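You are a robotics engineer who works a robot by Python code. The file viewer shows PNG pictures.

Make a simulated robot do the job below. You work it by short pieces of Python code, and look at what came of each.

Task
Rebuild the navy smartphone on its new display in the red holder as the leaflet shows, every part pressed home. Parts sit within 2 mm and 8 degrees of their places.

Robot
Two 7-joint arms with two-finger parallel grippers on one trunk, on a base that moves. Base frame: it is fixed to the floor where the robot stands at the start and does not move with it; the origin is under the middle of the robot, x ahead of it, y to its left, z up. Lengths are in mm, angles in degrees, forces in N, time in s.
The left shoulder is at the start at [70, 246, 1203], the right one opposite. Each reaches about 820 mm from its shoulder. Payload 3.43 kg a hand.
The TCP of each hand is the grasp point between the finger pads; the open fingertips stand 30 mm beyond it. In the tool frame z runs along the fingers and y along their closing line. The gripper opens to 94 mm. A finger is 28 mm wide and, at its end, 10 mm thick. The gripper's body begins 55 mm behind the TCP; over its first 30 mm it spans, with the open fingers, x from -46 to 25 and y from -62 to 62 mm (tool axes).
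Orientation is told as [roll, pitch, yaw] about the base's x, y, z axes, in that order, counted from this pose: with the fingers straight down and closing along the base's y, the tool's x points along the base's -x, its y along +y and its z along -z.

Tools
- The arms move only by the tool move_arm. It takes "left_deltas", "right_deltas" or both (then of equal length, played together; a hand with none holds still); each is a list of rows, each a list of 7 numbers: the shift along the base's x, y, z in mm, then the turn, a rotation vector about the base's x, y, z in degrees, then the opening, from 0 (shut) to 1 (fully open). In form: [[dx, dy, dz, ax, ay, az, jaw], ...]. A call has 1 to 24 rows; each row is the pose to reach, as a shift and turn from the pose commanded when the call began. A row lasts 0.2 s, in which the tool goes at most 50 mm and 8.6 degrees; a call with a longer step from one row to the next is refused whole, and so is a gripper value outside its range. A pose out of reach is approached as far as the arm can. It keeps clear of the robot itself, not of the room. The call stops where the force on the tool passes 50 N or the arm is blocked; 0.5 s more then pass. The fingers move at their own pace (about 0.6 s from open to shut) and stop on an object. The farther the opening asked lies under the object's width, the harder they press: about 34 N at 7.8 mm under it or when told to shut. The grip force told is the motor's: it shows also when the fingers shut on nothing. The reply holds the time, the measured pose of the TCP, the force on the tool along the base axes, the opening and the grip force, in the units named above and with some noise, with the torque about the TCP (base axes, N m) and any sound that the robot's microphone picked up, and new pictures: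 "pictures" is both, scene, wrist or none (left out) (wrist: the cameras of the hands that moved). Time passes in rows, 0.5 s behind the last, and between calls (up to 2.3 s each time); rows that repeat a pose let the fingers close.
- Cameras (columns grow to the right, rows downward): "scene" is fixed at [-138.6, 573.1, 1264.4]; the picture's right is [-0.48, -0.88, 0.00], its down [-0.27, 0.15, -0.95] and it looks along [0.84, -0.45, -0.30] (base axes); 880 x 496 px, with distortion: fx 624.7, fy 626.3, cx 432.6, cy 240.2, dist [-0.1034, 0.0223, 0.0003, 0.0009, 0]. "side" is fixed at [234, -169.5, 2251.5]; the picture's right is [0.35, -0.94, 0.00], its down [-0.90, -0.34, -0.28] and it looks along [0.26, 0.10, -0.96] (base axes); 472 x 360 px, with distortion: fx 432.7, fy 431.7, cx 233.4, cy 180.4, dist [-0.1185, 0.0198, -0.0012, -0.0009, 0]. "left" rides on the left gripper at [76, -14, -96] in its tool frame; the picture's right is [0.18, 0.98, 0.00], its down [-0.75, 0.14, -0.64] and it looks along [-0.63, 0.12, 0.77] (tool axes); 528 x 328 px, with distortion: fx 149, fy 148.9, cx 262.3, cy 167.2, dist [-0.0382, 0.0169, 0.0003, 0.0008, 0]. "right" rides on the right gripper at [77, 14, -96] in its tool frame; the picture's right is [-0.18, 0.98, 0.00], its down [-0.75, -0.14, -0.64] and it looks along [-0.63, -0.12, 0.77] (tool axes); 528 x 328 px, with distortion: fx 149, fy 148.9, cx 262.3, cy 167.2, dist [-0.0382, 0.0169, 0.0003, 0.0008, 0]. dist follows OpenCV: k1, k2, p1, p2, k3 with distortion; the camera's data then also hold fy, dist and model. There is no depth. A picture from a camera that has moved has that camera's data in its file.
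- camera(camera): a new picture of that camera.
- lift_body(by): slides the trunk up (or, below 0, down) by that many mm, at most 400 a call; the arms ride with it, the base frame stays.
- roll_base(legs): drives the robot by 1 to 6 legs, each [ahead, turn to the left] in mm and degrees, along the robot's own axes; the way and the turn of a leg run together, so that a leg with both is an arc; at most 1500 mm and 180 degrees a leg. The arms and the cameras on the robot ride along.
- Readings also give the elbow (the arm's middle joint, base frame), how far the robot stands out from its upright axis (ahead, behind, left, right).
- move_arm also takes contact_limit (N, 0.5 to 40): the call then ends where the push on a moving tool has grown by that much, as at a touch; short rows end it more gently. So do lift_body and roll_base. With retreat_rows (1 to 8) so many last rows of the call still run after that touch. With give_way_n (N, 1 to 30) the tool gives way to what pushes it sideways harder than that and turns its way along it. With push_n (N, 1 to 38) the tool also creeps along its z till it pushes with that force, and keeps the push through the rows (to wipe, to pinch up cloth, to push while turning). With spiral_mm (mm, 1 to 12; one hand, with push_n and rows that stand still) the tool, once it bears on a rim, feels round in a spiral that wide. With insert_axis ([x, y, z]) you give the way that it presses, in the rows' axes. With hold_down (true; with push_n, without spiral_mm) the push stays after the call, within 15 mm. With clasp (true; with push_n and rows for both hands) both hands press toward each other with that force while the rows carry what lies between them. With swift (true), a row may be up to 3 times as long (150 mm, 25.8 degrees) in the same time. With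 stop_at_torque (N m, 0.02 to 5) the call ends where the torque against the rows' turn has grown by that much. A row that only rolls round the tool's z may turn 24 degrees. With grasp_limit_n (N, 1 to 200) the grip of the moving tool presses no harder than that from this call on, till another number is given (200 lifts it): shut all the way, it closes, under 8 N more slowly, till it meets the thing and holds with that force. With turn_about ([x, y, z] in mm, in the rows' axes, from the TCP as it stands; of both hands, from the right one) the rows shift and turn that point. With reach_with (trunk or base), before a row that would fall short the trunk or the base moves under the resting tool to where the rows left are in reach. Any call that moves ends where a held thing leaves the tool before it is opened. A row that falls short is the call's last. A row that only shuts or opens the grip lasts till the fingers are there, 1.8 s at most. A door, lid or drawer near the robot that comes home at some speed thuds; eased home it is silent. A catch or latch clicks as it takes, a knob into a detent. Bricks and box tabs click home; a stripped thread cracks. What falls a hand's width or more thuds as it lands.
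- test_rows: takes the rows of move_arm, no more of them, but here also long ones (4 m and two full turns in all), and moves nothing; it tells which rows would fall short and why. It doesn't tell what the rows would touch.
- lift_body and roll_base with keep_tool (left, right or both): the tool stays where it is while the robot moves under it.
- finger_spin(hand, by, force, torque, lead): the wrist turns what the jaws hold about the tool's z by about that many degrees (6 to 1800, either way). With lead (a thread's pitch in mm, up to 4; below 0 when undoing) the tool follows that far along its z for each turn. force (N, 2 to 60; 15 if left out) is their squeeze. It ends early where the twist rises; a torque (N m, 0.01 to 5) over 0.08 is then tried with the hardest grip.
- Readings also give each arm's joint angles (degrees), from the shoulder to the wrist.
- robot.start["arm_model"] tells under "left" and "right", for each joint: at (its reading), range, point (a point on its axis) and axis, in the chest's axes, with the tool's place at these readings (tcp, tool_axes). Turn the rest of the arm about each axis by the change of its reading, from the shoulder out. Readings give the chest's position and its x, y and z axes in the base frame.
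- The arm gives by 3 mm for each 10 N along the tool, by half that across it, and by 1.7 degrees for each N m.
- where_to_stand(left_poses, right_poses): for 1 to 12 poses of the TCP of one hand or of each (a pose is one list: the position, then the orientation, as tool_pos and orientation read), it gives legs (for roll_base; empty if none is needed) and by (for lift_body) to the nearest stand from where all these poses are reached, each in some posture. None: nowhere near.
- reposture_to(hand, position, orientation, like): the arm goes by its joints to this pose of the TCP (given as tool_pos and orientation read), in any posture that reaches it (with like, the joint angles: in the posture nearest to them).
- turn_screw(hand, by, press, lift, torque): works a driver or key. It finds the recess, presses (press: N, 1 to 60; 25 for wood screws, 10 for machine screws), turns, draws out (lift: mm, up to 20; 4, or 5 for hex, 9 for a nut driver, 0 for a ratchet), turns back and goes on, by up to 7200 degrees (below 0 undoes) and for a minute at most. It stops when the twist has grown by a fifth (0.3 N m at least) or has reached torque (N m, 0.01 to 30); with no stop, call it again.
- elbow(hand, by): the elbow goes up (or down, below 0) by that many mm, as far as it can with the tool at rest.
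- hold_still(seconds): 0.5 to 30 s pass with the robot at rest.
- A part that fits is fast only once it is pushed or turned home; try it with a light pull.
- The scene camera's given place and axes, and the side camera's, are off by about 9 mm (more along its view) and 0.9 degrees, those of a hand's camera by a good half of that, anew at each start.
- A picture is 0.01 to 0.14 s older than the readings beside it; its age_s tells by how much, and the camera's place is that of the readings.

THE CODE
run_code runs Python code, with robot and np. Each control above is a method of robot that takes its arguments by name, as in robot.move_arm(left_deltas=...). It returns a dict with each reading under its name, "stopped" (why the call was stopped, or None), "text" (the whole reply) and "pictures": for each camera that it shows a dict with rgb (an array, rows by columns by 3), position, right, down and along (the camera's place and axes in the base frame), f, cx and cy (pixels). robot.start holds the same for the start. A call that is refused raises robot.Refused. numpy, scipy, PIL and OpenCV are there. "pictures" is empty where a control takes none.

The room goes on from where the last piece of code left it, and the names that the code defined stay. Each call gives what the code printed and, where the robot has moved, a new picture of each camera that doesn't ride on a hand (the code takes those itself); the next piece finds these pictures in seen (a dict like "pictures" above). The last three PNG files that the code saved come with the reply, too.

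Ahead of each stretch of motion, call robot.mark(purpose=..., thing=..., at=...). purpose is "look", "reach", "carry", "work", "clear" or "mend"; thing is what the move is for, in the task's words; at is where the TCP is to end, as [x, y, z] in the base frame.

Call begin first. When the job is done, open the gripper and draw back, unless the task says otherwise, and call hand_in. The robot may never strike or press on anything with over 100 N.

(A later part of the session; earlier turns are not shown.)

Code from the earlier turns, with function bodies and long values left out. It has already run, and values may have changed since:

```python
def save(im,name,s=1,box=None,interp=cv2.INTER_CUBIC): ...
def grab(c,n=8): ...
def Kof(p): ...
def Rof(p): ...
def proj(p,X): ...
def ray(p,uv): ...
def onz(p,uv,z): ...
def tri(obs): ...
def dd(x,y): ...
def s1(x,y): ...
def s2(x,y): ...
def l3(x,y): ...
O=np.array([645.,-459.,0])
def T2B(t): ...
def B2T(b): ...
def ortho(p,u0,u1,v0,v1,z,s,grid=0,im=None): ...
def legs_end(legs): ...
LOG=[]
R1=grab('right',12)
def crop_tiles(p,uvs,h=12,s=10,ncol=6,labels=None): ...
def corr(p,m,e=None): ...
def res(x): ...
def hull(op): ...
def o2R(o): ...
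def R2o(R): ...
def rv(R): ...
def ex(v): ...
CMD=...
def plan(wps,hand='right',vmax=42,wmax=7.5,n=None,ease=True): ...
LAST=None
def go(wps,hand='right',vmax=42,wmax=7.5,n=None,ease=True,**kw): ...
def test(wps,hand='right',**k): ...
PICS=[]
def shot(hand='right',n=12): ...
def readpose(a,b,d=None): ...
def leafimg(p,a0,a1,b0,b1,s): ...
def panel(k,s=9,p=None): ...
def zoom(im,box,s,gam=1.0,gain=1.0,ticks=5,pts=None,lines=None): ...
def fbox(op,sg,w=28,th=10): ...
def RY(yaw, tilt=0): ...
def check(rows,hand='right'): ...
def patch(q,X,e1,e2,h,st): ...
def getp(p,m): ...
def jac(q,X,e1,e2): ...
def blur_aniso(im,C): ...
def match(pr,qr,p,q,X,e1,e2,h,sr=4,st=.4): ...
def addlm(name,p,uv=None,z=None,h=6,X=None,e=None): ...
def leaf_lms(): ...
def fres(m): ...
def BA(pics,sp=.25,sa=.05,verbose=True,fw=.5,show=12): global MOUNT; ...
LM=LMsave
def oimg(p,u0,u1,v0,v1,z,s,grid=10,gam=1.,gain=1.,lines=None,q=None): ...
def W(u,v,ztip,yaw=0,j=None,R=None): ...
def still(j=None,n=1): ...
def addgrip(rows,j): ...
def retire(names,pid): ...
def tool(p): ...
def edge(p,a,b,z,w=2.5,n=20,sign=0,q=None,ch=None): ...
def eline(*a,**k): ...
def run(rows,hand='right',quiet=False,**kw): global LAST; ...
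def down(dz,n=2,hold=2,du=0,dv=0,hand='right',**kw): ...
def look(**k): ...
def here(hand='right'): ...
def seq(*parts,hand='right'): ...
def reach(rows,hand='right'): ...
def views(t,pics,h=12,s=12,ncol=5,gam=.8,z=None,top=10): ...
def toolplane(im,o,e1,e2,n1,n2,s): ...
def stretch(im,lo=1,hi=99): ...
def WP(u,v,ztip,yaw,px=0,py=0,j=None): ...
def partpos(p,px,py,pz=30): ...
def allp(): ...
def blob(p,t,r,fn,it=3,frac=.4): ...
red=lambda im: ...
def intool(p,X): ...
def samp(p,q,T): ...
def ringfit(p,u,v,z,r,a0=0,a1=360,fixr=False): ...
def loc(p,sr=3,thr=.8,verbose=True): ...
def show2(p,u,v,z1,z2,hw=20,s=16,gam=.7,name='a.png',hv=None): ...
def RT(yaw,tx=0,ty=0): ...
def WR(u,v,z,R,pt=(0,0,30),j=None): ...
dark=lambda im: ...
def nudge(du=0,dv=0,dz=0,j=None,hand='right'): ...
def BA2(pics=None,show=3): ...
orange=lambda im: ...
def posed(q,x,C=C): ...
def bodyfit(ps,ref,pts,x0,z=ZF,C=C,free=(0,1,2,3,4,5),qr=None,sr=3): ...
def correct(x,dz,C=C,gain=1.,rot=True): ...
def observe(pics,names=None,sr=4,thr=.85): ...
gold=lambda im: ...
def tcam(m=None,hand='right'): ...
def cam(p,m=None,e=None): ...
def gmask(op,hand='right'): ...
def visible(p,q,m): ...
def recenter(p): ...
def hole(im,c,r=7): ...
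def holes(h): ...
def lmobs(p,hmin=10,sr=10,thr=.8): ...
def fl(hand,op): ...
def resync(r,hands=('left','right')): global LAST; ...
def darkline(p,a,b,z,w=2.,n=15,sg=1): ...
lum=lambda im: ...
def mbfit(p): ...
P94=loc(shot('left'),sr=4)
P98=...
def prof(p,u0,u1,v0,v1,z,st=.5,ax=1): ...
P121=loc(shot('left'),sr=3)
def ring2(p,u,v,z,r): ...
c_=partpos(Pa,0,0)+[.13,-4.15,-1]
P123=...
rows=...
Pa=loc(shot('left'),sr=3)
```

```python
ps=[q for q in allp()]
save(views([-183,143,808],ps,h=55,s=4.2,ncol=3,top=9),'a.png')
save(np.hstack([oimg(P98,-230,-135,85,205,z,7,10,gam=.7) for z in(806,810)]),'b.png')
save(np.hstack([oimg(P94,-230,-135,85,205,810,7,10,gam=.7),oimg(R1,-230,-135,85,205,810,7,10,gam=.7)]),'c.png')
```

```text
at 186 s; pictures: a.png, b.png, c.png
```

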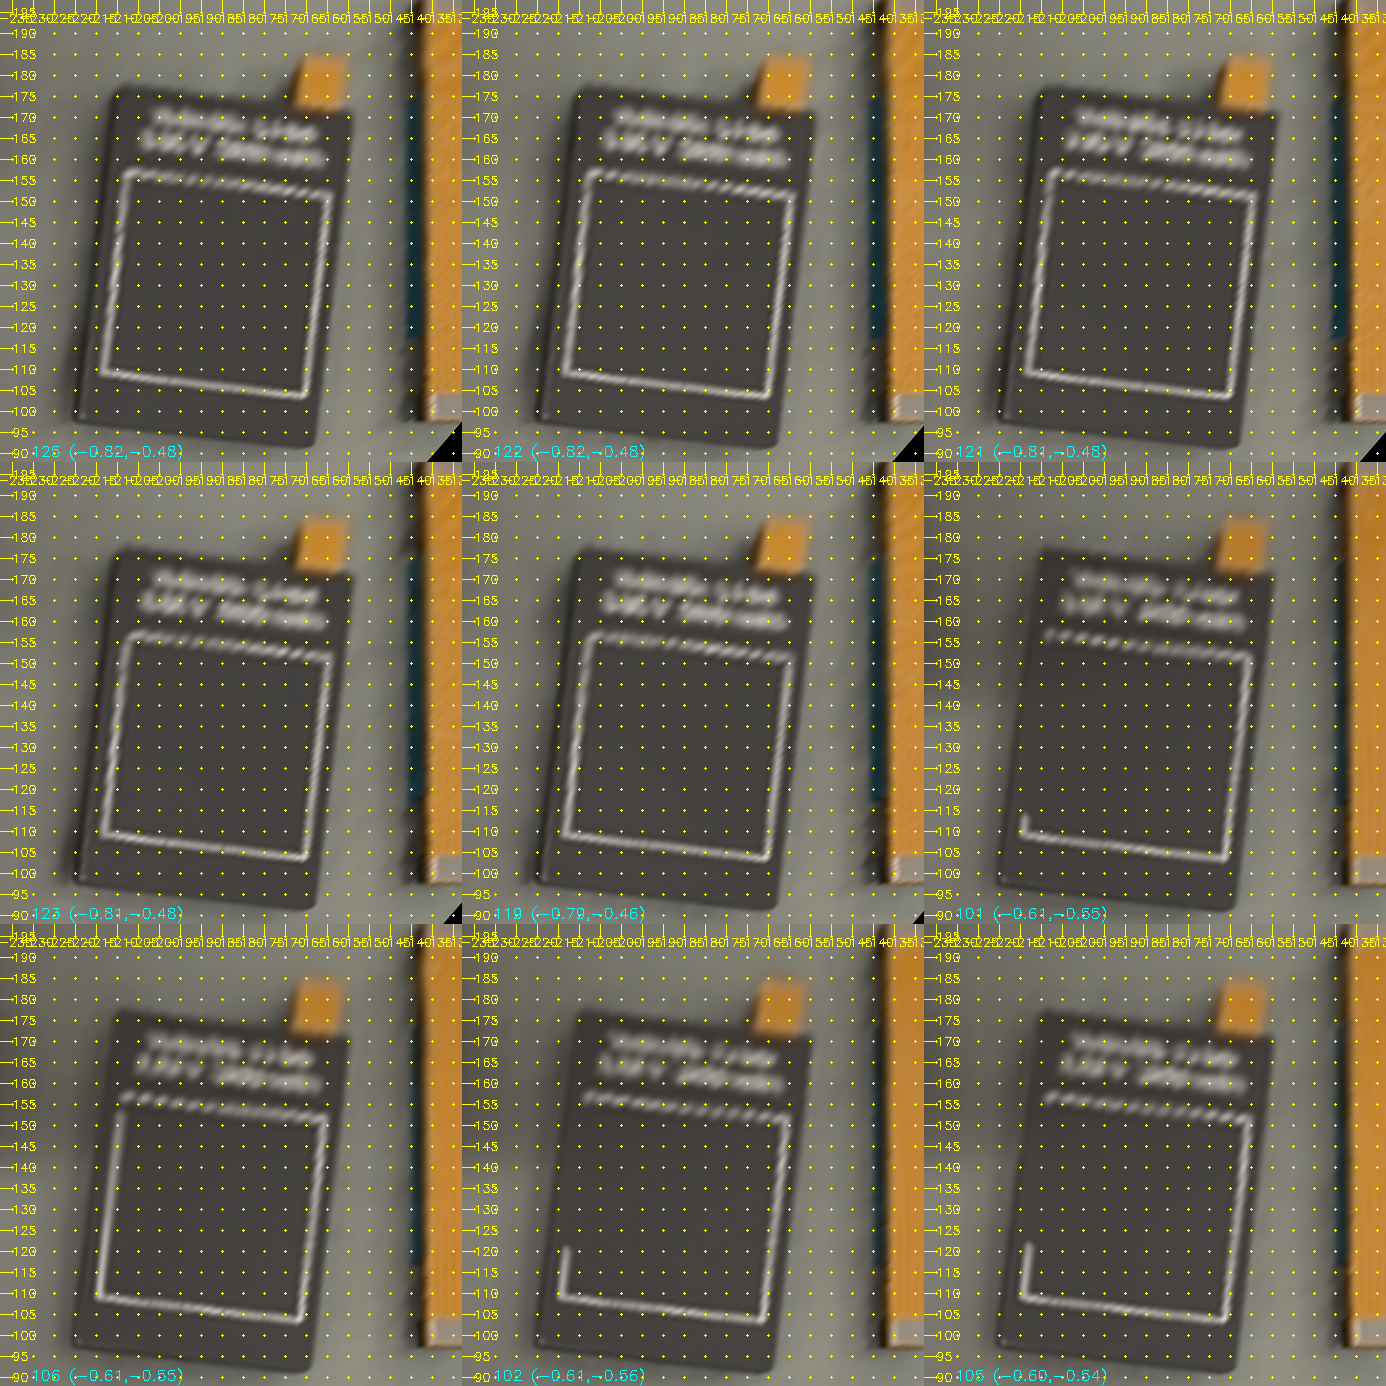

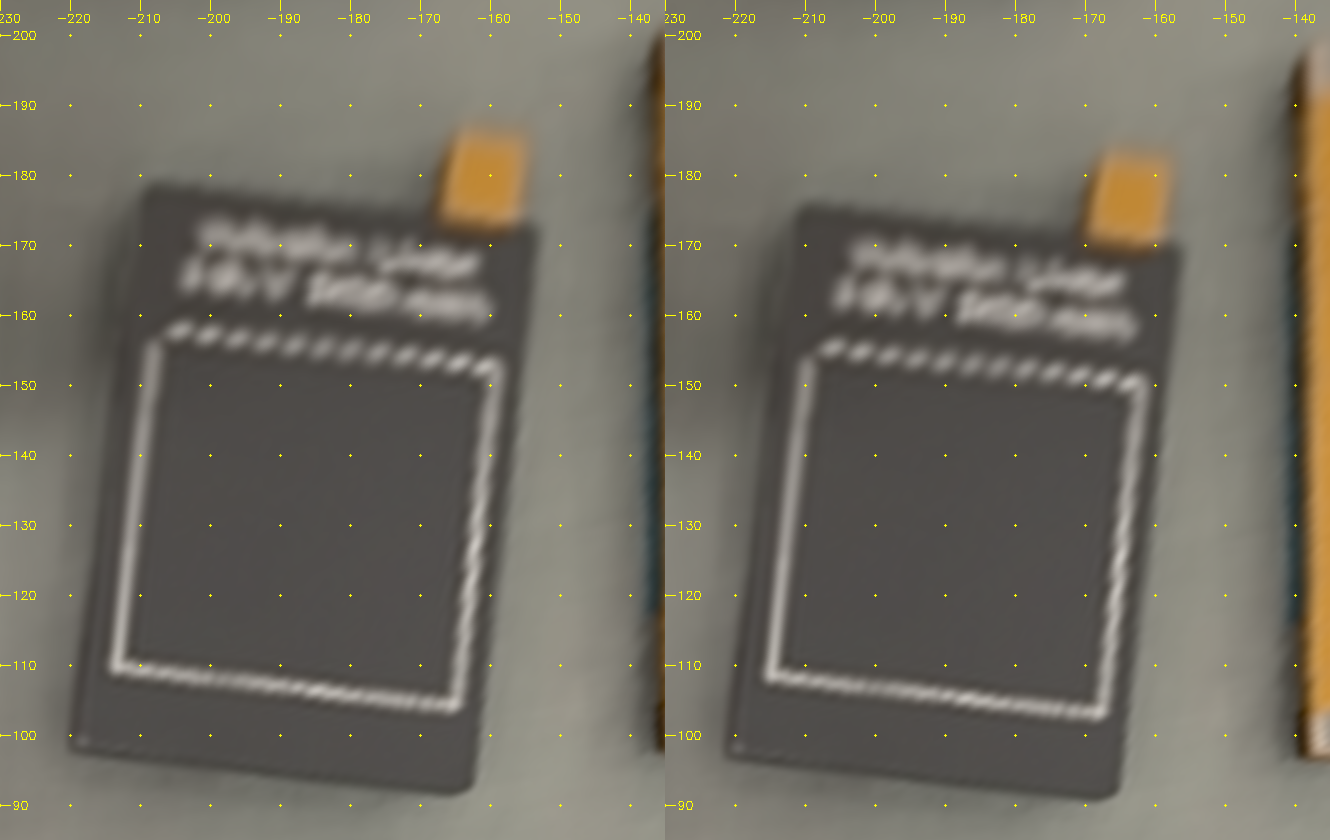

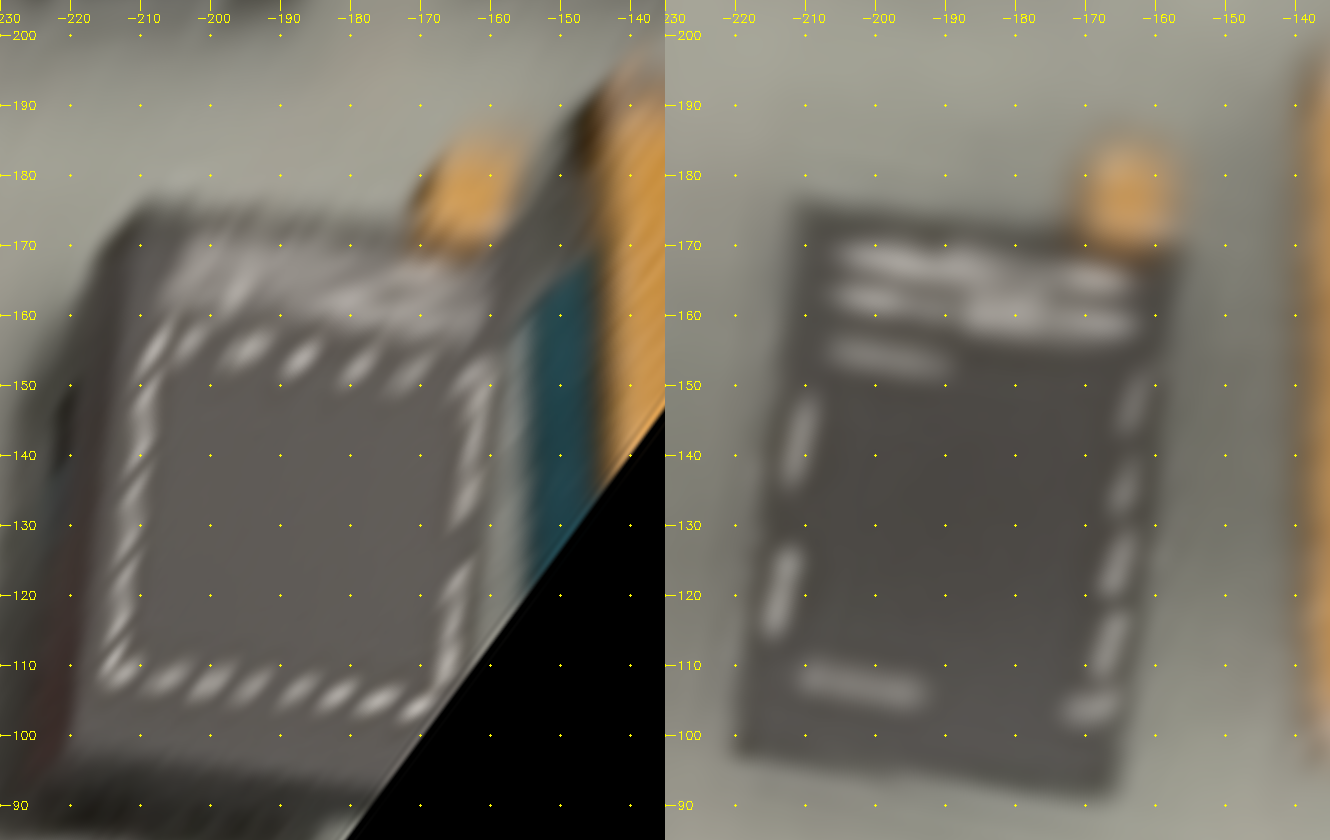

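```python
def run2(lr,rr,**kw):
    global LAST
    n=max(len(lr),len(rr));lr=lr+[lr[-1]]*(n-len(lr));rr=rr+[rr[-1]]*(n-len(rr))
    r=robot.move_arm(left_deltas=lr,right_deltas=rr,**kw);LAST=r
    known=('time_s','left_','right_','trunk travel','robot x','stands out','chest ','right joints','left joints')
    for hand,rows in(('left',lr),('right',rr)):
        c=CMD[hand];mp=np.array(r[hand+'_tool_pos']);mR=o2R(r[hand+'_orientation']);tp=c['p']+np.array(rows[-1][:3]);tR=ex(rows[-1][3:6])@c['R']
        if r['stopped']: c['p']=mp.copy();c['R']=mR
        else: c['p']=tp;c['R']=tR
        c['j']=rows[-1][6];LOG.append(dict(hand=hand,rows=rows,kw=kw,r={k:v for k,v in r.items() if k!='pictures'},cp=c['p'].copy(),cR=c['R'].copy()))
        print(hand,'t%.1f'%r['time_s'],'tip',B2T(mp+mR@[0,0,30]),'err',B2T(mp)-B2T(tp),'F',B2T(O+np.array(r[hand+'_contact_force'])),'op',r[hand+'_opening'],'elbow',B2T(r[hand+'_elbow']))
    print(r['stopped'],[l for l in r['text'].split('\n') if not l.startswith(known)]);return r
robot.mark(purpose='reach',thing='battery',at=[float(x) for x in T2B([-188,133.8,838])])
h=here('left')
lr=seq(([W(h[0],h[1],838,.4,0)],dict(n=2)),([W(-380,145,852,0,10),W(-490,110,850,0,20)],dict(n=6)),hand='left')
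rr=plan([W(-178,70,858,-14,55),W(-187,128,835,-7.5,66),W(-188,133.8,819,-6.6,66)],'right',n=8)
run2(lr,rr)
P126=look(sr=4);P127=loc(shot('left'),sr=4)
save(np.hstack([oimg(p,-230,-135,85,195,810,7,10,gam=.7) for p in(P126,)]+[oimg(P127,-347,-252,75,185,819.5,7,10,gam=.7)]),'b.png');save(P127['rgb'],'a.png',2.5)
```

```text
left t188.6 tip [-489.3   109.32  848.1 ] err [ 0.49 -0.79 -1.9 ] F [-0.53 -0.35 -0.7 ] op 19.7 elbow [-702.62  142.6  1330.7 ]
right t188.6 tip [-187.7  132.9  819.4] err [ 0.32 -0.79  0.4 ] F [ 0.28  0.22 -0.1 ] op 65.6 elbow [-171.48  -43.65 1324.3 ]
None []
pic 126 n 34 tip [-188.2   133.73  818.8 ] vs cmd [-0.15  0.12 -0.2 ] yaw -6.44 res 0.09
pic 127 n 35 tip [-489.74  109.62  848.28] vs cmd [ 0.02 -0.45 -1.72] yaw 0.02 res 0.06
at 189 s; pictures: scene, side, b.png, a.png
```

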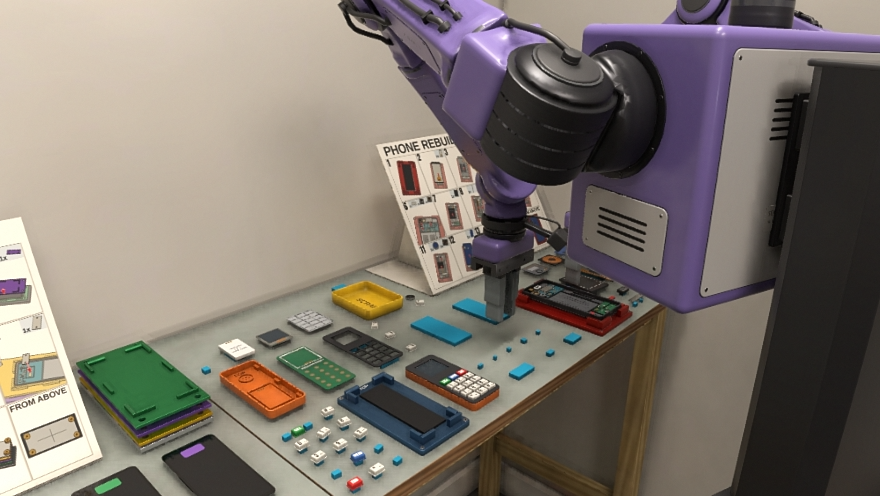

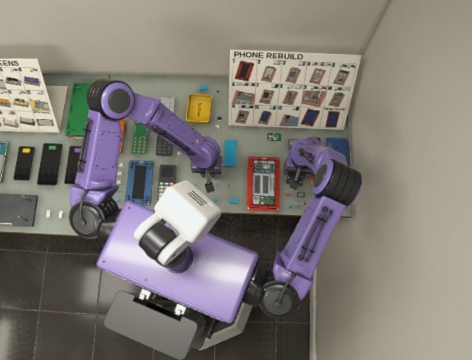

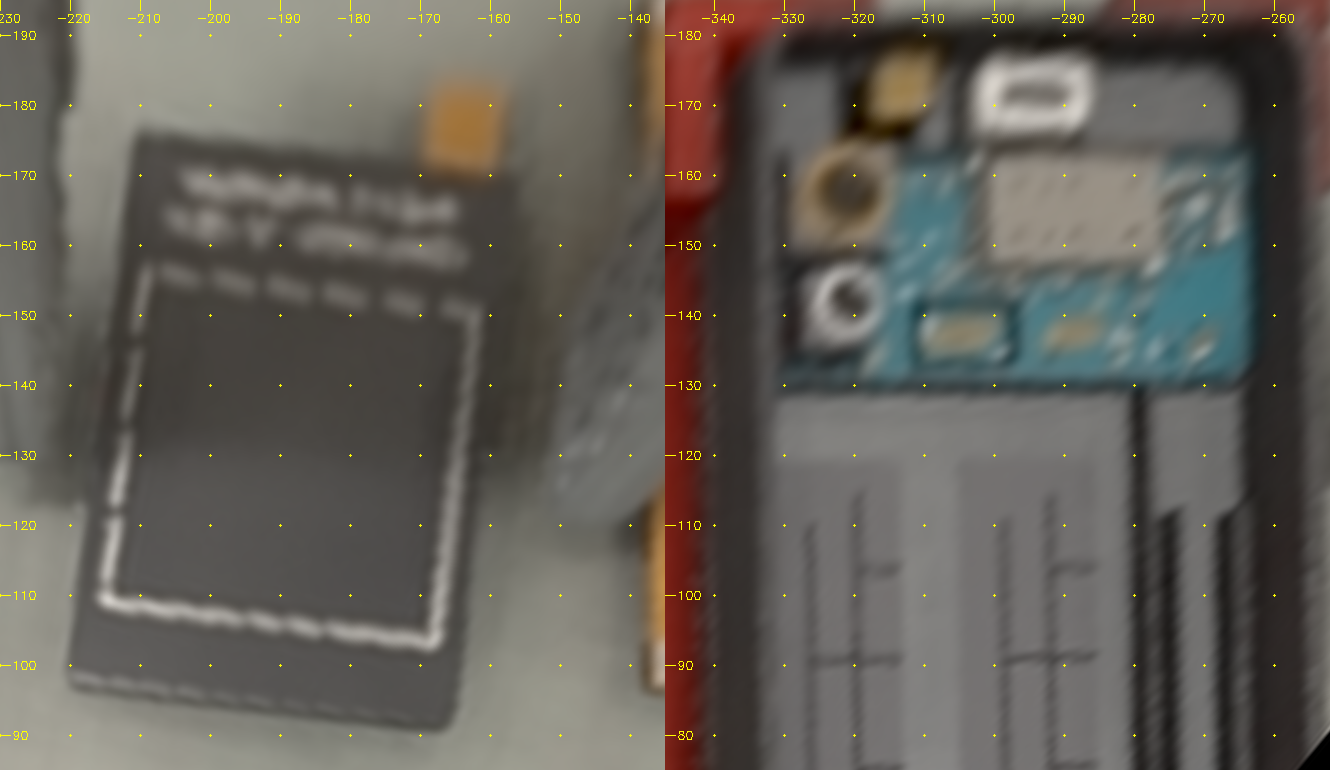

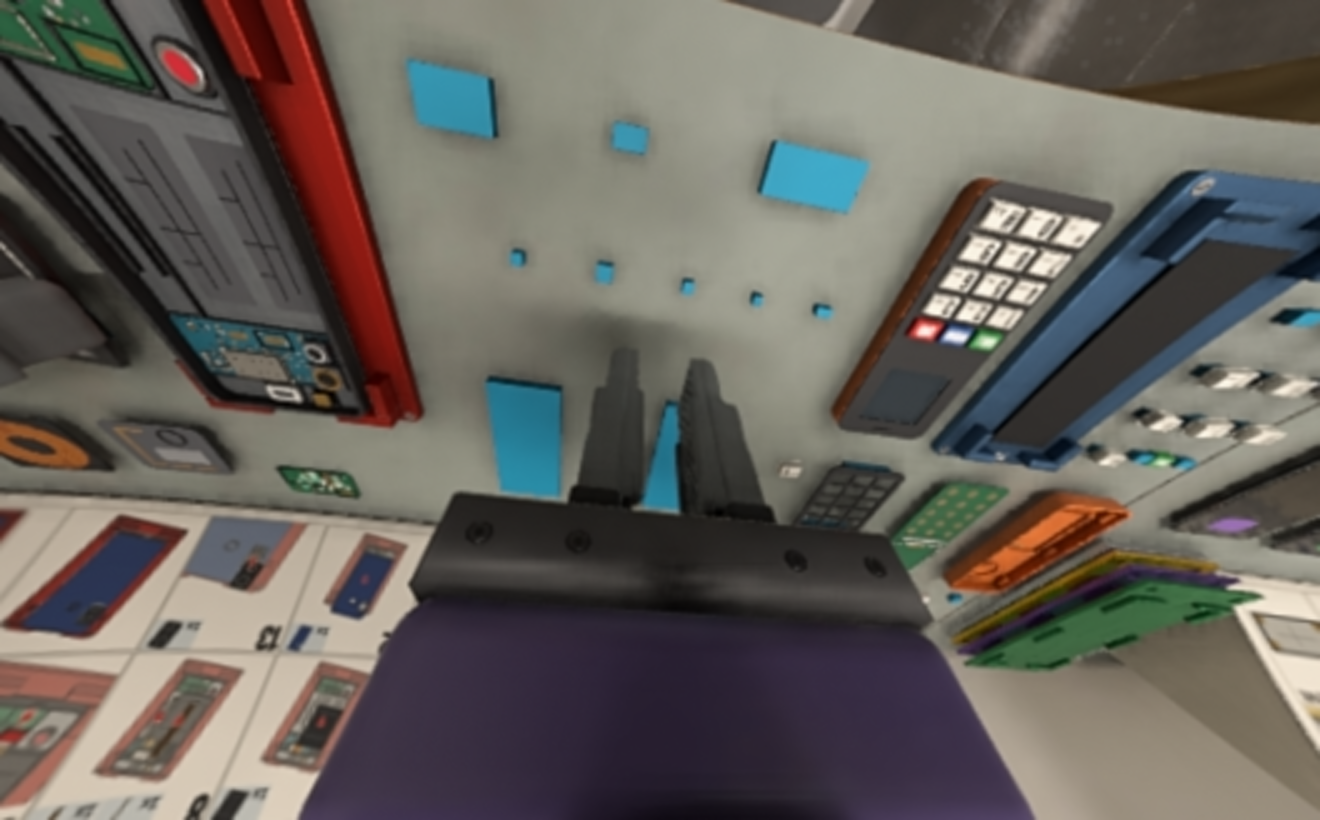

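```python
new={'mCamS':(P123,-325.8,138.3,824.3,5,114),'mShd':(P127,-290.7,152.6,821.3,9,107),'mEar':(P127,-295.7,170,820.7,6,60),'mCamB':(P127,-325.8,153.4,824.6,6,125),
 'bk1':(P127,-420.5,83.3,805.9,5,0),'bk2':(P127,-459.4,82.5,805.9,6,119),'bk3':(P127,-499,83.3,805.9,5,30),'bk4':(P127,-534.6,83.2,805.9,5,50),'bk5':(P127,-463.8,29.5,805.9,9,0),'bk6':(P127,-390,45,805.9,7,70),'bk7':(P127,-400,157,805.9,8,12),'hTL2':(P127,-349.8,188.3,808,5,0)}
for n,(p,u,v,z,h,t0) in new.items():
    addlm(n,p,X=T2B([u,v,z]),h=h);LM[n]['t0']=t0+2
observe(allp(),list(new),sr=3,thr=.85);BA2(show=2)
print({n:(np.round(B2T(LM[n]['X']),1).tolist(),len(LM[n]['obs'])) for n in new})
def bline(p,a,b,z,w=2.,n=16):
    pts=[];a=np.array(a,float);b=np.array(b,float)
    for t in np.linspace(0,1,5)[:-1]:
        pts.append(darkline(p,a+(b-a)*t,a+(b-a)*(t+.25),z,w,n,-1)[0])
    pts=np.array(pts);d=pts[-1]-pts[0];return pts.mean(0).round(2),round((np.degrees(np.arctan2(d[1],d[0]))+45)%90-45,2)
for z in(809.5,810,810.5):
  for p in(P126,P125 if 'P125' in globals() else PICS[125]):
    print(z,p['id'],bline(p,(-213,109),(-170,103.5),z),bline(p,(-214.5,112),(-209.5,153),z),bline(p,(-167.3,106),(-162.3,148),z),bline(p,(-206,156),(-165,151),z))
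p=P126
print(eline(p,(-218,97.5),(-168,91.8),810),eline(p,(-208,176),(-173,172),810),eline(p,(-219.8,101),(-217.5,120),810),eline(p,(-164.8,95),(-162.3,118),810))
```

```text
BA 126 37 med 0.04 [-0.25  0.36 -0.34] [ 0.05  0.04 -0.04] [-188.22  133.78  818.89]
 BA 127 45 med 0.06 [-0.23  0.14 -0.49] [-0.07 -0.04  0.12] [-489.9   109.64  848.63]
{'mCamS': ([-325.7, 138.1, 824.9], 9), 'mShd': ([-290.4, 152.8, 821.2], 2), 'mEar': ([-295.9, 169.8, 821.0], 13), 'mCamB': ([-325.7, 153.7, 824.7], 2), 'bk1': ([-420.1, 84.0, 804.1], 16), 'bk2': ([-459.4, 82.5, 805.9], 1), 'bk3': ([-499.1, 83.9, 805.0], 6), 'bk4': ([-534.8, 83.3, 805.5], 15), 'bk5': ([-464.0, 29.5, 805.7], 7), 'bk6': ([-390.0, 45.0, 805.9], 1), 'bk7': ([-399.7, 158.0, 804.8], 12), 'hTL2': ([-349.9, 189.2, 807.7], 18)}
809.5 126 (array([-191.49,  106.35]), np.float64(-7.1)) (array([-212.16,  132.52]), np.float64(-6.86)) (array([-164.74,  126.99]), np.float64(-7.5)) (array([-185.46,  153.81]), np.float64(-7.42))
809.5 125 (array([-191.5 ,  106.21]), np.float64(-6.84)) (array([-211.58,  132.45]), np.float64(-6.4)) (array([-164.24,  126.93]), np.float64(-6.88)) (array([-185.5 ,  153.55]), np.float64(-6.69))
810 126 (array([-191.51,  106.15]), np.float64(-7.1)) (array([-212.14,  132.52]), np.float64(-6.77)) (array([-164.89,  127.01]), np.float64(-7.5)) (array([-185.51,  153.44]), np.float64(-7.31))
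810 125 (array([-191.52,  106.05]), np.float64(-6.76)) (array([-211.86,  132.49]), np.float64(-6.5)) (array([-164.69,  126.98]), np.float64(-6.88)) (array([-185.54,  153.22]), np.float64(-6.58))
810.5 126 (array([-191.54,  105.95]), np.float64(-7.12)) (array([-212.11,  132.51]), np.float64(-6.86)) (array([-165.01,  127.03]), np.float64(-7.43)) (array([-185.55,  153.07]), np.float64(-7.42))
810.5 125 (array([-191.55,  105.88]), np.float64(-6.85)) (array([-212.14,  132.52]), np.float64(-6.49)) (array([-165.13,  127.04]), np.float64(-6.88)) (array([-185.58,  152.89]), np.float64(-6.49))
(array([-193.15,   93.36]), np.float64(-7.79), np.float64(0.34)) (array([-190.44,  174.54]), np.float64(-6.39), np.float64(0.19)) (array([-218.45,  110.48]), np.float64(-12.08), np.float64(0.42)) (array([-164.71,  106.63]), np.float64(2.08), np.float64(0.54))
at 189 s; pictures: none, as the robot has not moved
```

```python
w=nudge(.2,.1,-11.2,60);w=(w[0],RY(-6.95),w[2])
run(seq(([w],dict(n=3))))
P128=look();z_=partpos(P128,0,0)[2]
if 806.8<z_<808.4:
    run(seq(('grip',44)),grasp_limit_n=14)
    P129=look()
    save(oimg(P129,-230,-145,85,195,810.4,8,10,gam=.7),'b.png')
    p=P129;z=810.4;print(bline(p,(-213,109),(-170,103.5),z),bline(p,(-214.5,112),(-212.5,128),z),bline(p,(-167.3,106),(-164.3,130),z),bline(p,(-206,156),(-165,151),z))
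```

```text
t189.6 tip [-187.66  133.43  808.4 ] err [ 0.11 -0.26  0.6 ] rot [-0.17  0.37 -0.05] F [0.6  0.23 0.2 ] Tq [-0.02 -0.05 -0.02] op 59.8 gf 0.0 stop None []
pic 128 n 32 tip [-187.97  133.98  808.13] vs cmd [-0.1   0.26  0.33] yaw -6.95 res 0.04
t190.3 tip [-187.56  133.35  808.3 ] err [ 0.14 -0.48  0.5 ] rot [-0.22  0.06  0.15] F [-0.02 -0.1   0.45] Tq [-0.01  0.01 -0.03] op 55.3 gf 12.4 stop None []
pic 129 n 32 tip [-187.85  133.98  808.  ] vs cmd [-0.09  0.13  0.2 ] yaw -6.90 res 0.04
(array([-191.54,  105.9 ]), np.float64(-6.94)) (array([-213.15,  119.96]), np.float64(-6.64)) (array([-165.64,  117.98]), np.float64(-7.44)) (array([-185.57,  152.94]), np.float64(-6.67))
at 190 s; pictures: scene, side, b.png
```

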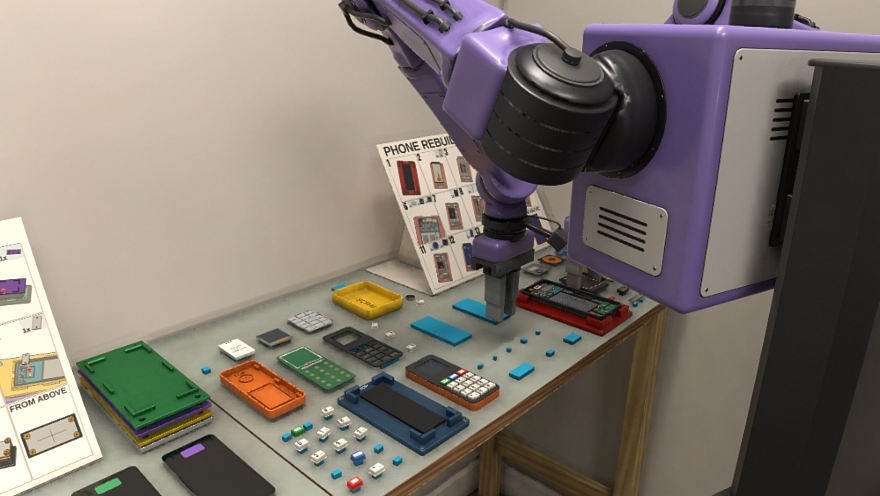

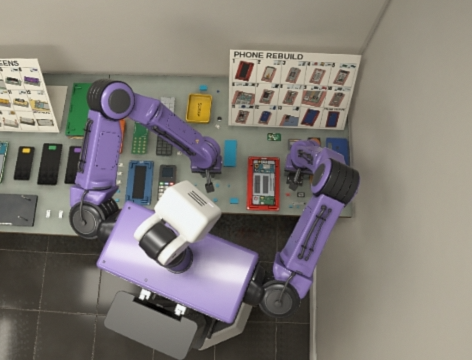

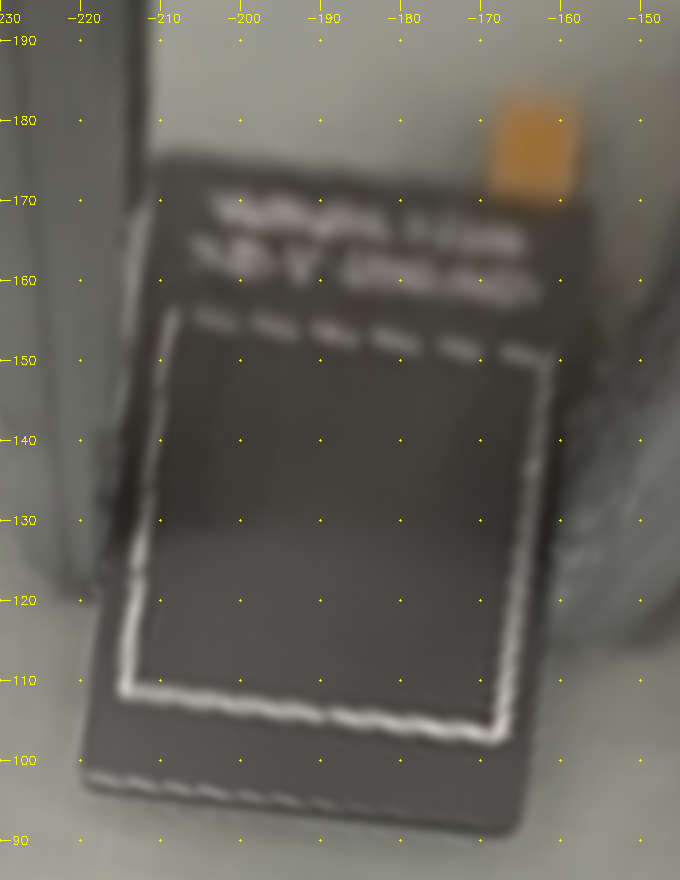

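```python
retire(['FtA','FtB','FtAb','FtBb','FtT','FtAt','FtBt','FtAb2','FtBb2'],129)
robot.mark(purpose='carry',thing='battery',at=[float(x) for x in T2B([-307.3,88.8,855])])
rows=seq(([W(-188.5,133.5,822,-6.9),W(-215,124,844,-5),W(-290,95,846,.3),W(-307.3,88.8,832,.35)],dict(n=7)))
run(rows)
P130=look();P131=loc(shot('left'),sr=3);zt_=partpos(P130,0,0)[2]+2.4
save(np.hstack([oimg(p,-345,-260,35,150,z,5.4,10,gam=.7) for p,z in((P130,zt_),(P130,819.5),(P131,zt_))]),'b.png')
```

```text
t192.2 tip [-307.09   88.91  831.6 ] err [ 0.16  0.17 -0.4 ] rot [-0.13  0.06 -0.35] F [ 0.06  0.51 -0.2 ] Tq [-0.03 -0.01 -0.01] op 55.3 gf 12.6 stop None []
pic 130 n 23 tip [-306.94   88.91  831.27] vs cmd [ 0.3   0.16 -0.73] yaw 0.14 res 0.08
pic 131 n 37 tip [-490.31  109.42  848.23] vs cmd [-0.53 -0.65 -1.77] yaw -0.00 res 0.06
at 192 s; pictures: scene, side, b.png
```

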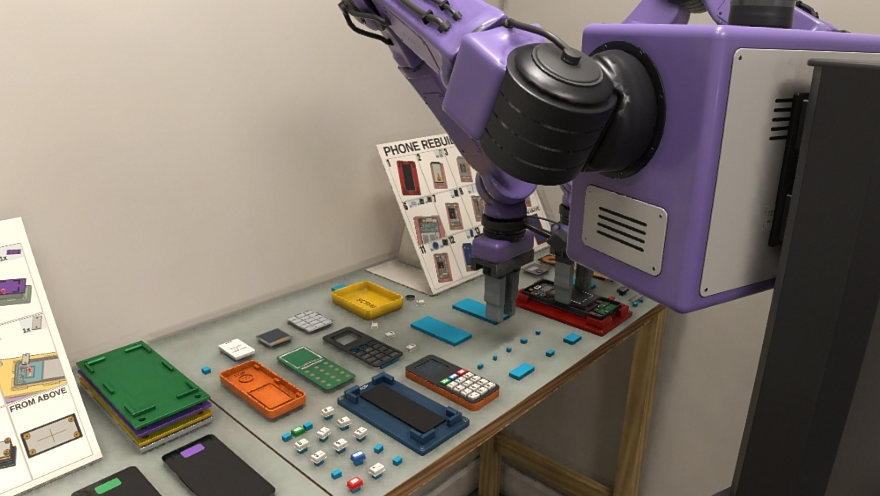

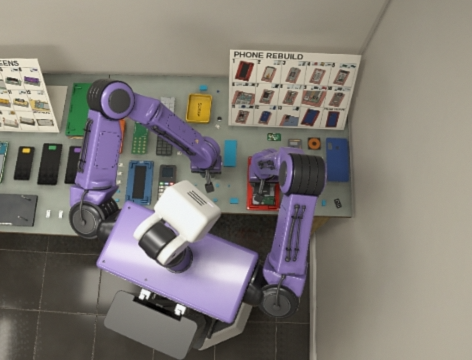

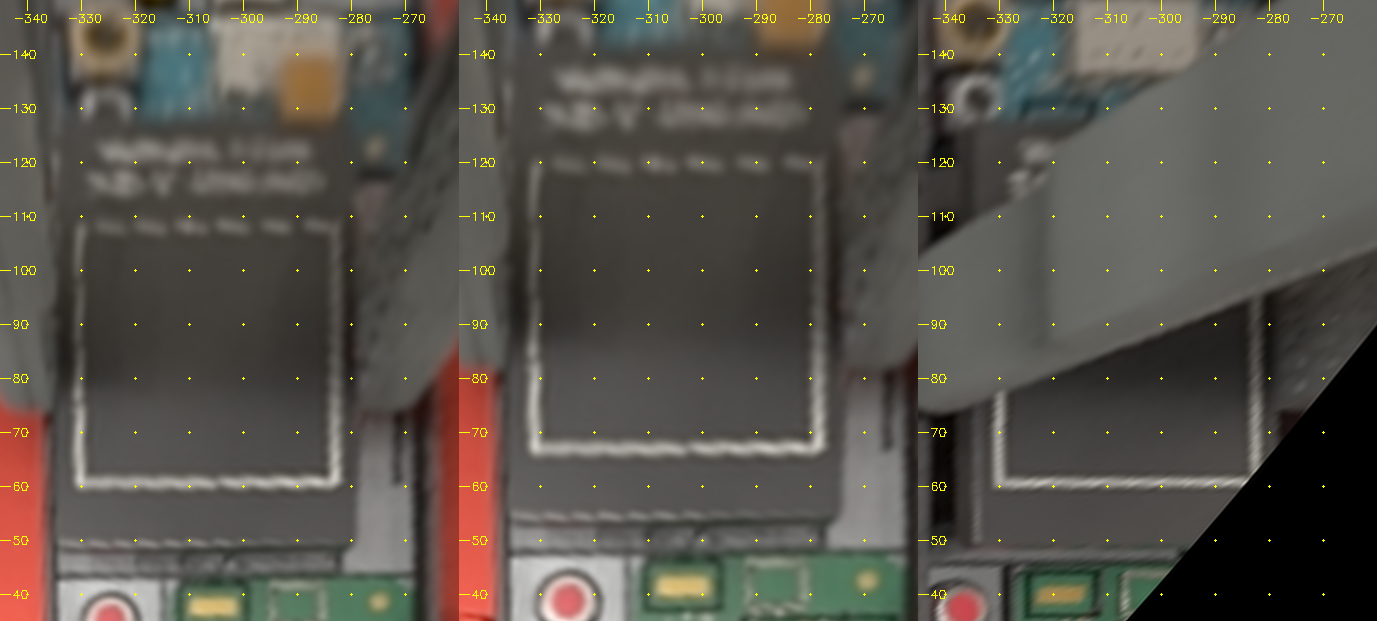

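```python
w=nudge(-.45,-.1,-5.9);w=(w[0],RY(.55),None)
run(seq(([w],dict(n=2))))
P132=look();zt_=partpos(P132,0,0)[2]+2.4;p=P132;z=zt_
print(bline(p,(-328,60.7),(-286,60.9),z),bline(p,(-330.7,62),(-330.8,76),z),bline(p,(-283.4,62),(-283.5,85),z))
save(np.hstack([oimg(p,-345,-260,35,150,z,7,10,gam=.7) for p,z in((P132,zt_),(P132,819.5))]),'b.png')
```

```text
t192.9 tip [-306.77   88.92  826.4 ] err [0.93 0.27 0.3 ] rot [-0.13  0.06  0.25] F [ 0.38 -0.12 -0.4 ] Tq [ 0.02 -0.03  0.01] op 55.3 gf 12.1 stop None []
pic 132 n 24 tip [-307.     88.59  826.44] vs cmd [ 0.71 -0.08  0.34] yaw 0.71 res 0.09
(array([-307.  ,   60.27]), np.float64(0.64)) (array([-330.14,   69.  ]), np.float64(0.98)) (array([-282.85,   73.5 ]), np.float64(0.43))
at 193 s; pictures: scene, side, b.png
```

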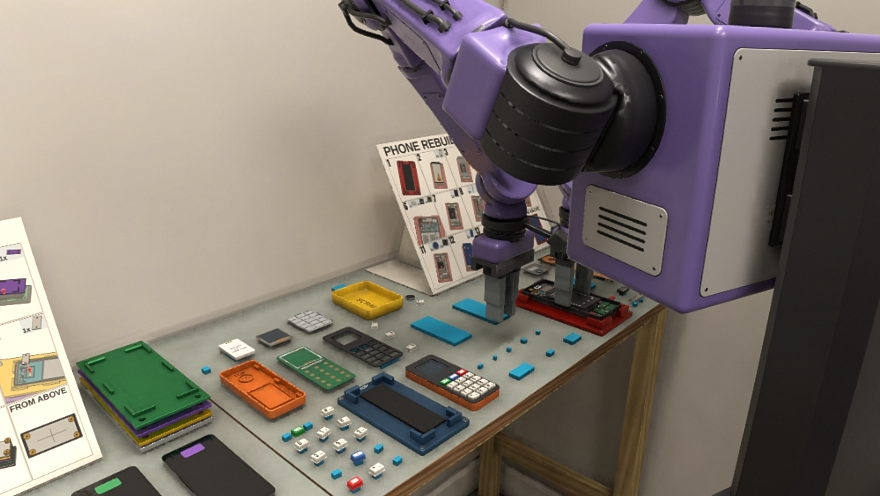

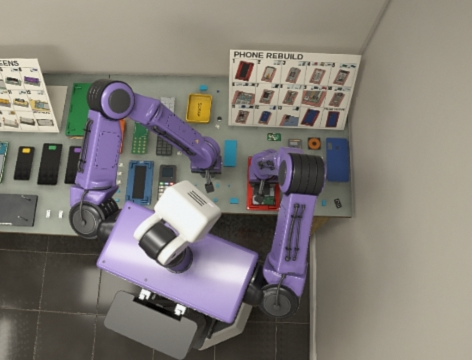

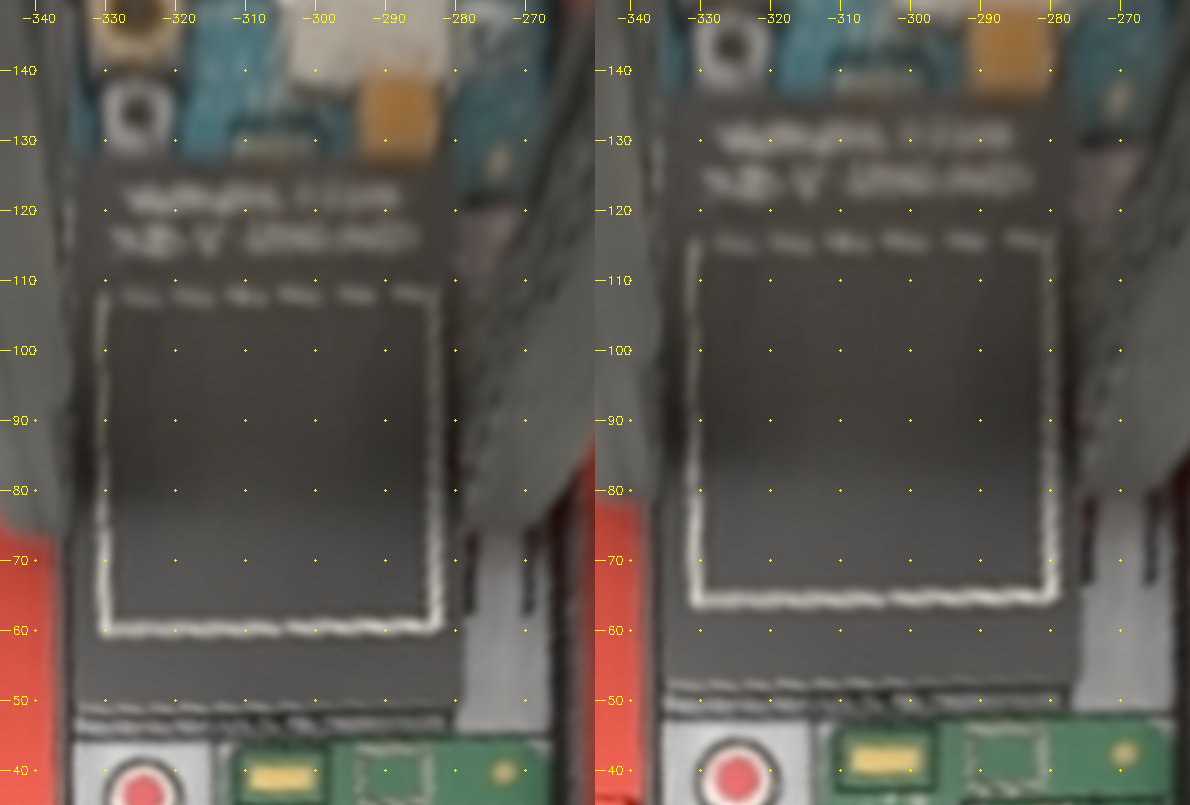

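```python
w=nudge(-.55,.8,-1.2);w=(w[0],RY(.35),None)
run(seq(([w],dict(n=1))))
P133=look();zt_=partpos(P133,0,0)[2]+2.4;p=P133;z=zt_
a_=bline(p,(-328,61),(-286,61.2),z);b_=bline(p,(-330.7,62),(-330.8,76),z);c_=bline(p,(-283.4,62),(-283.5,76),z);print(a_,b_,c_)
print('rib',darkline(p,(-333,47.7),(-317,47.7),818.7),darkline(p,(-277,48),(-266,48),818.7));print(P133['used'])
save(np.hstack([oimg(p,-345,-260,35,150,z,7,10,gam=.7) for p,z in((P133,zt_),(P133,819.5))]),'b.png')
```

```text
t193.4 tip [-308.3    89.73  826.7 ] err [-0.05  0.28  1.8 ] rot [-0.13  0.06  0.45] F [ 0.1  -0.35  1.3 ] Tq [0.04 0.05 0.  ] op 55.3 gf 12.2 stop None []
pic 133 n 24 tip [-307.6    89.15  825.56] vs cmd [ 0.68 -0.29  0.66] yaw 0.70 res 0.08
(array([-307.  ,   60.84]), np.float64(0.73)) (array([-330.71,   69.  ]), np.float64(0.71)) (array([-283.4,   69. ]), np.float64(0.71))
rib (array([-325.  ,   48.05]), array([ 97.,  97.,  88.,  75.,  66.,  72.,  95., 127., 156., 176., 183.], dtype=float32)) (array([-271.5 ,   48.25]), array([118., 102.,  80.,  61.,  50.,  51.,  59.,  67.,  71.,  71.,  71.], dtype=float32))
['lsp', 'brk', 'cap', 'blk1', 'blk2', 'blk3', 'blk4', 'cBL', 'cBR', 'hsc', 'hsc2', 'sDot', 'sUsb', 'sFen', 'fcT', 'railB', 'lensA', 'brkL', 'flexE', 'coaxE', 'mCamS', 'mEar', 'mCamB', 'bk4']
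at 193 s; pictures: scene, side, b.png
```

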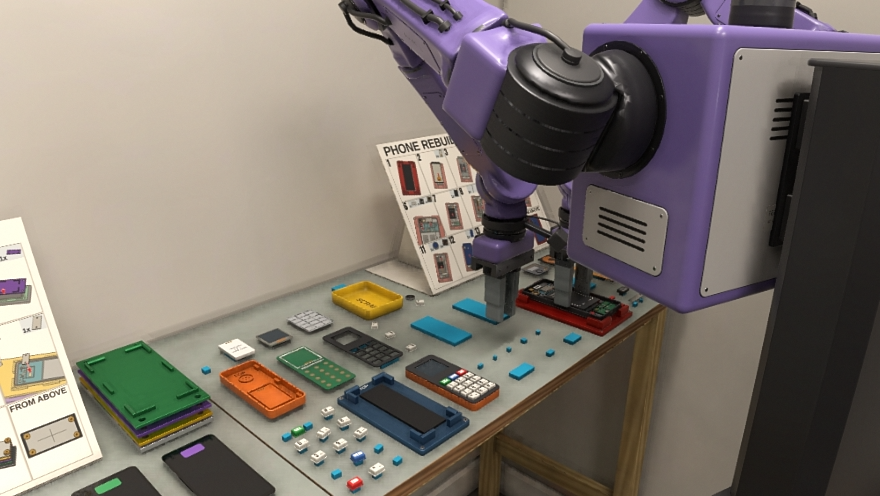

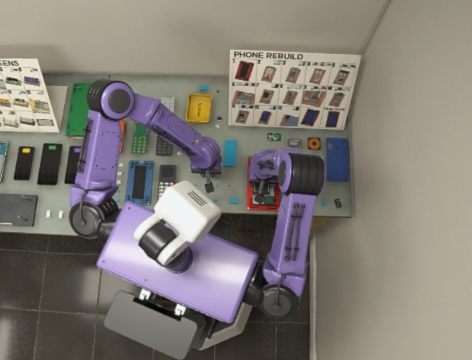

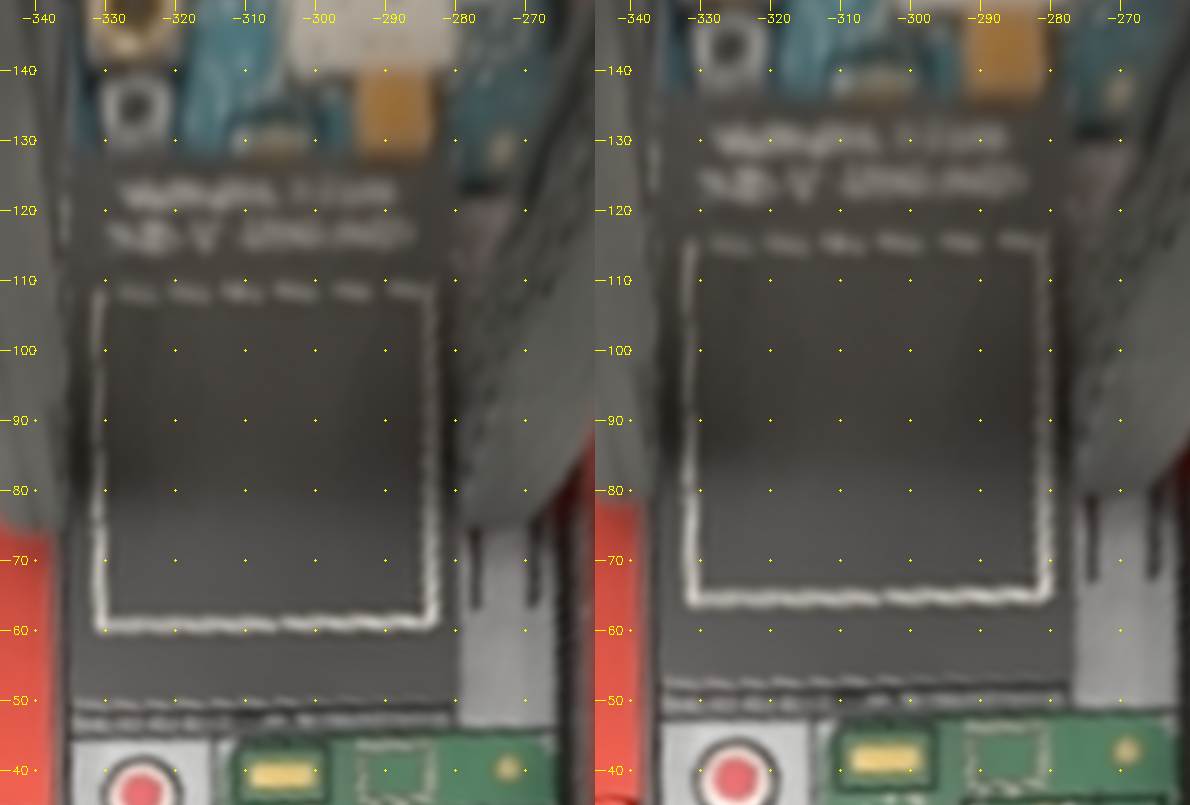

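```python
run(seq(([nudge(0,0,.5)],dict(n=1)),('grip',59),('hold',1),([nudge(0,0,3,59)],dict(n=1))))
P134=look();P135=loc(shot('left'),sr=3)
for z in(822,823,824):
  for p in(P134,P135):
    print(z,p['id'],bline(p,(-328,61),(-286,61.2),z),bline(p,(-330.7,62),(-330.8,74),z),bline(p,(-283.4,62),(-283.5,76),z))
save(np.hstack([oimg(p,-345,-260,35,150,z,7,10,gam=.7) for p,z in((P134,823),(P135,823))]),'b.png')
```

```text
t194.7 tip [-307.91   90.43  828.4 ] err [0.39 0.98 0.5 ] rot [-0.03  0.09  0.35] F [-0.76  0.56 -0.1 ] Tq [-0.03  0.04 -0.02] op 59.1 gf 0.1 stop None []
pic 134 n 24 tip [-307.93   89.56  828.32] vs cmd [0.38 0.09 0.42] yaw 0.68 res 0.07
pic 135 n 40 tip [-490.16  109.28  848.35] vs cmd [-0.38 -0.79 -1.65] yaw -0.00 res 0.07
822 134 (array([-307.  ,   61.32]), np.float64(0.0)) (array([-330.36,   68.  ]), np.float64(0.51)) (array([-282.9,   69. ]), np.float64(0.44))
822 135 (array([-307. ,   61.3]), np.float64(0.36)) (array([-329.59,   68.01]), np.float64(1.15)) (array([-281.98,   69.01]), np.float64(0.16))
823 134 (array([-307. ,   60.9]), np.float64(0.09)) (array([-330.34,   68.  ]), np.float64(0.83)) (array([-283.21,   69.  ]), np.float64(0.44))
823 135 (array([-307.  ,   61.08]), np.float64(0.29)) (array([-330.5,   68. ]), np.float64(0.83)) (array([-283.16,   69.  ]), np.float64(0.44))
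824 134 (array([-307.  ,   60.49]), np.float64(0.0)) (array([-330.31,   68.  ]), np.float64(0.83)) (array([-283.5,   69. ]), np.float64(0.44))
824 135 (array([-307.  ,   60.83]), np.float64(0.27)) (array([-331.39,   68.  ]), np.float64(0.51)) (array([-284.35,   68.99]), np.float64(0.16))
at 195 s; pictures: scene, side, b.png
```

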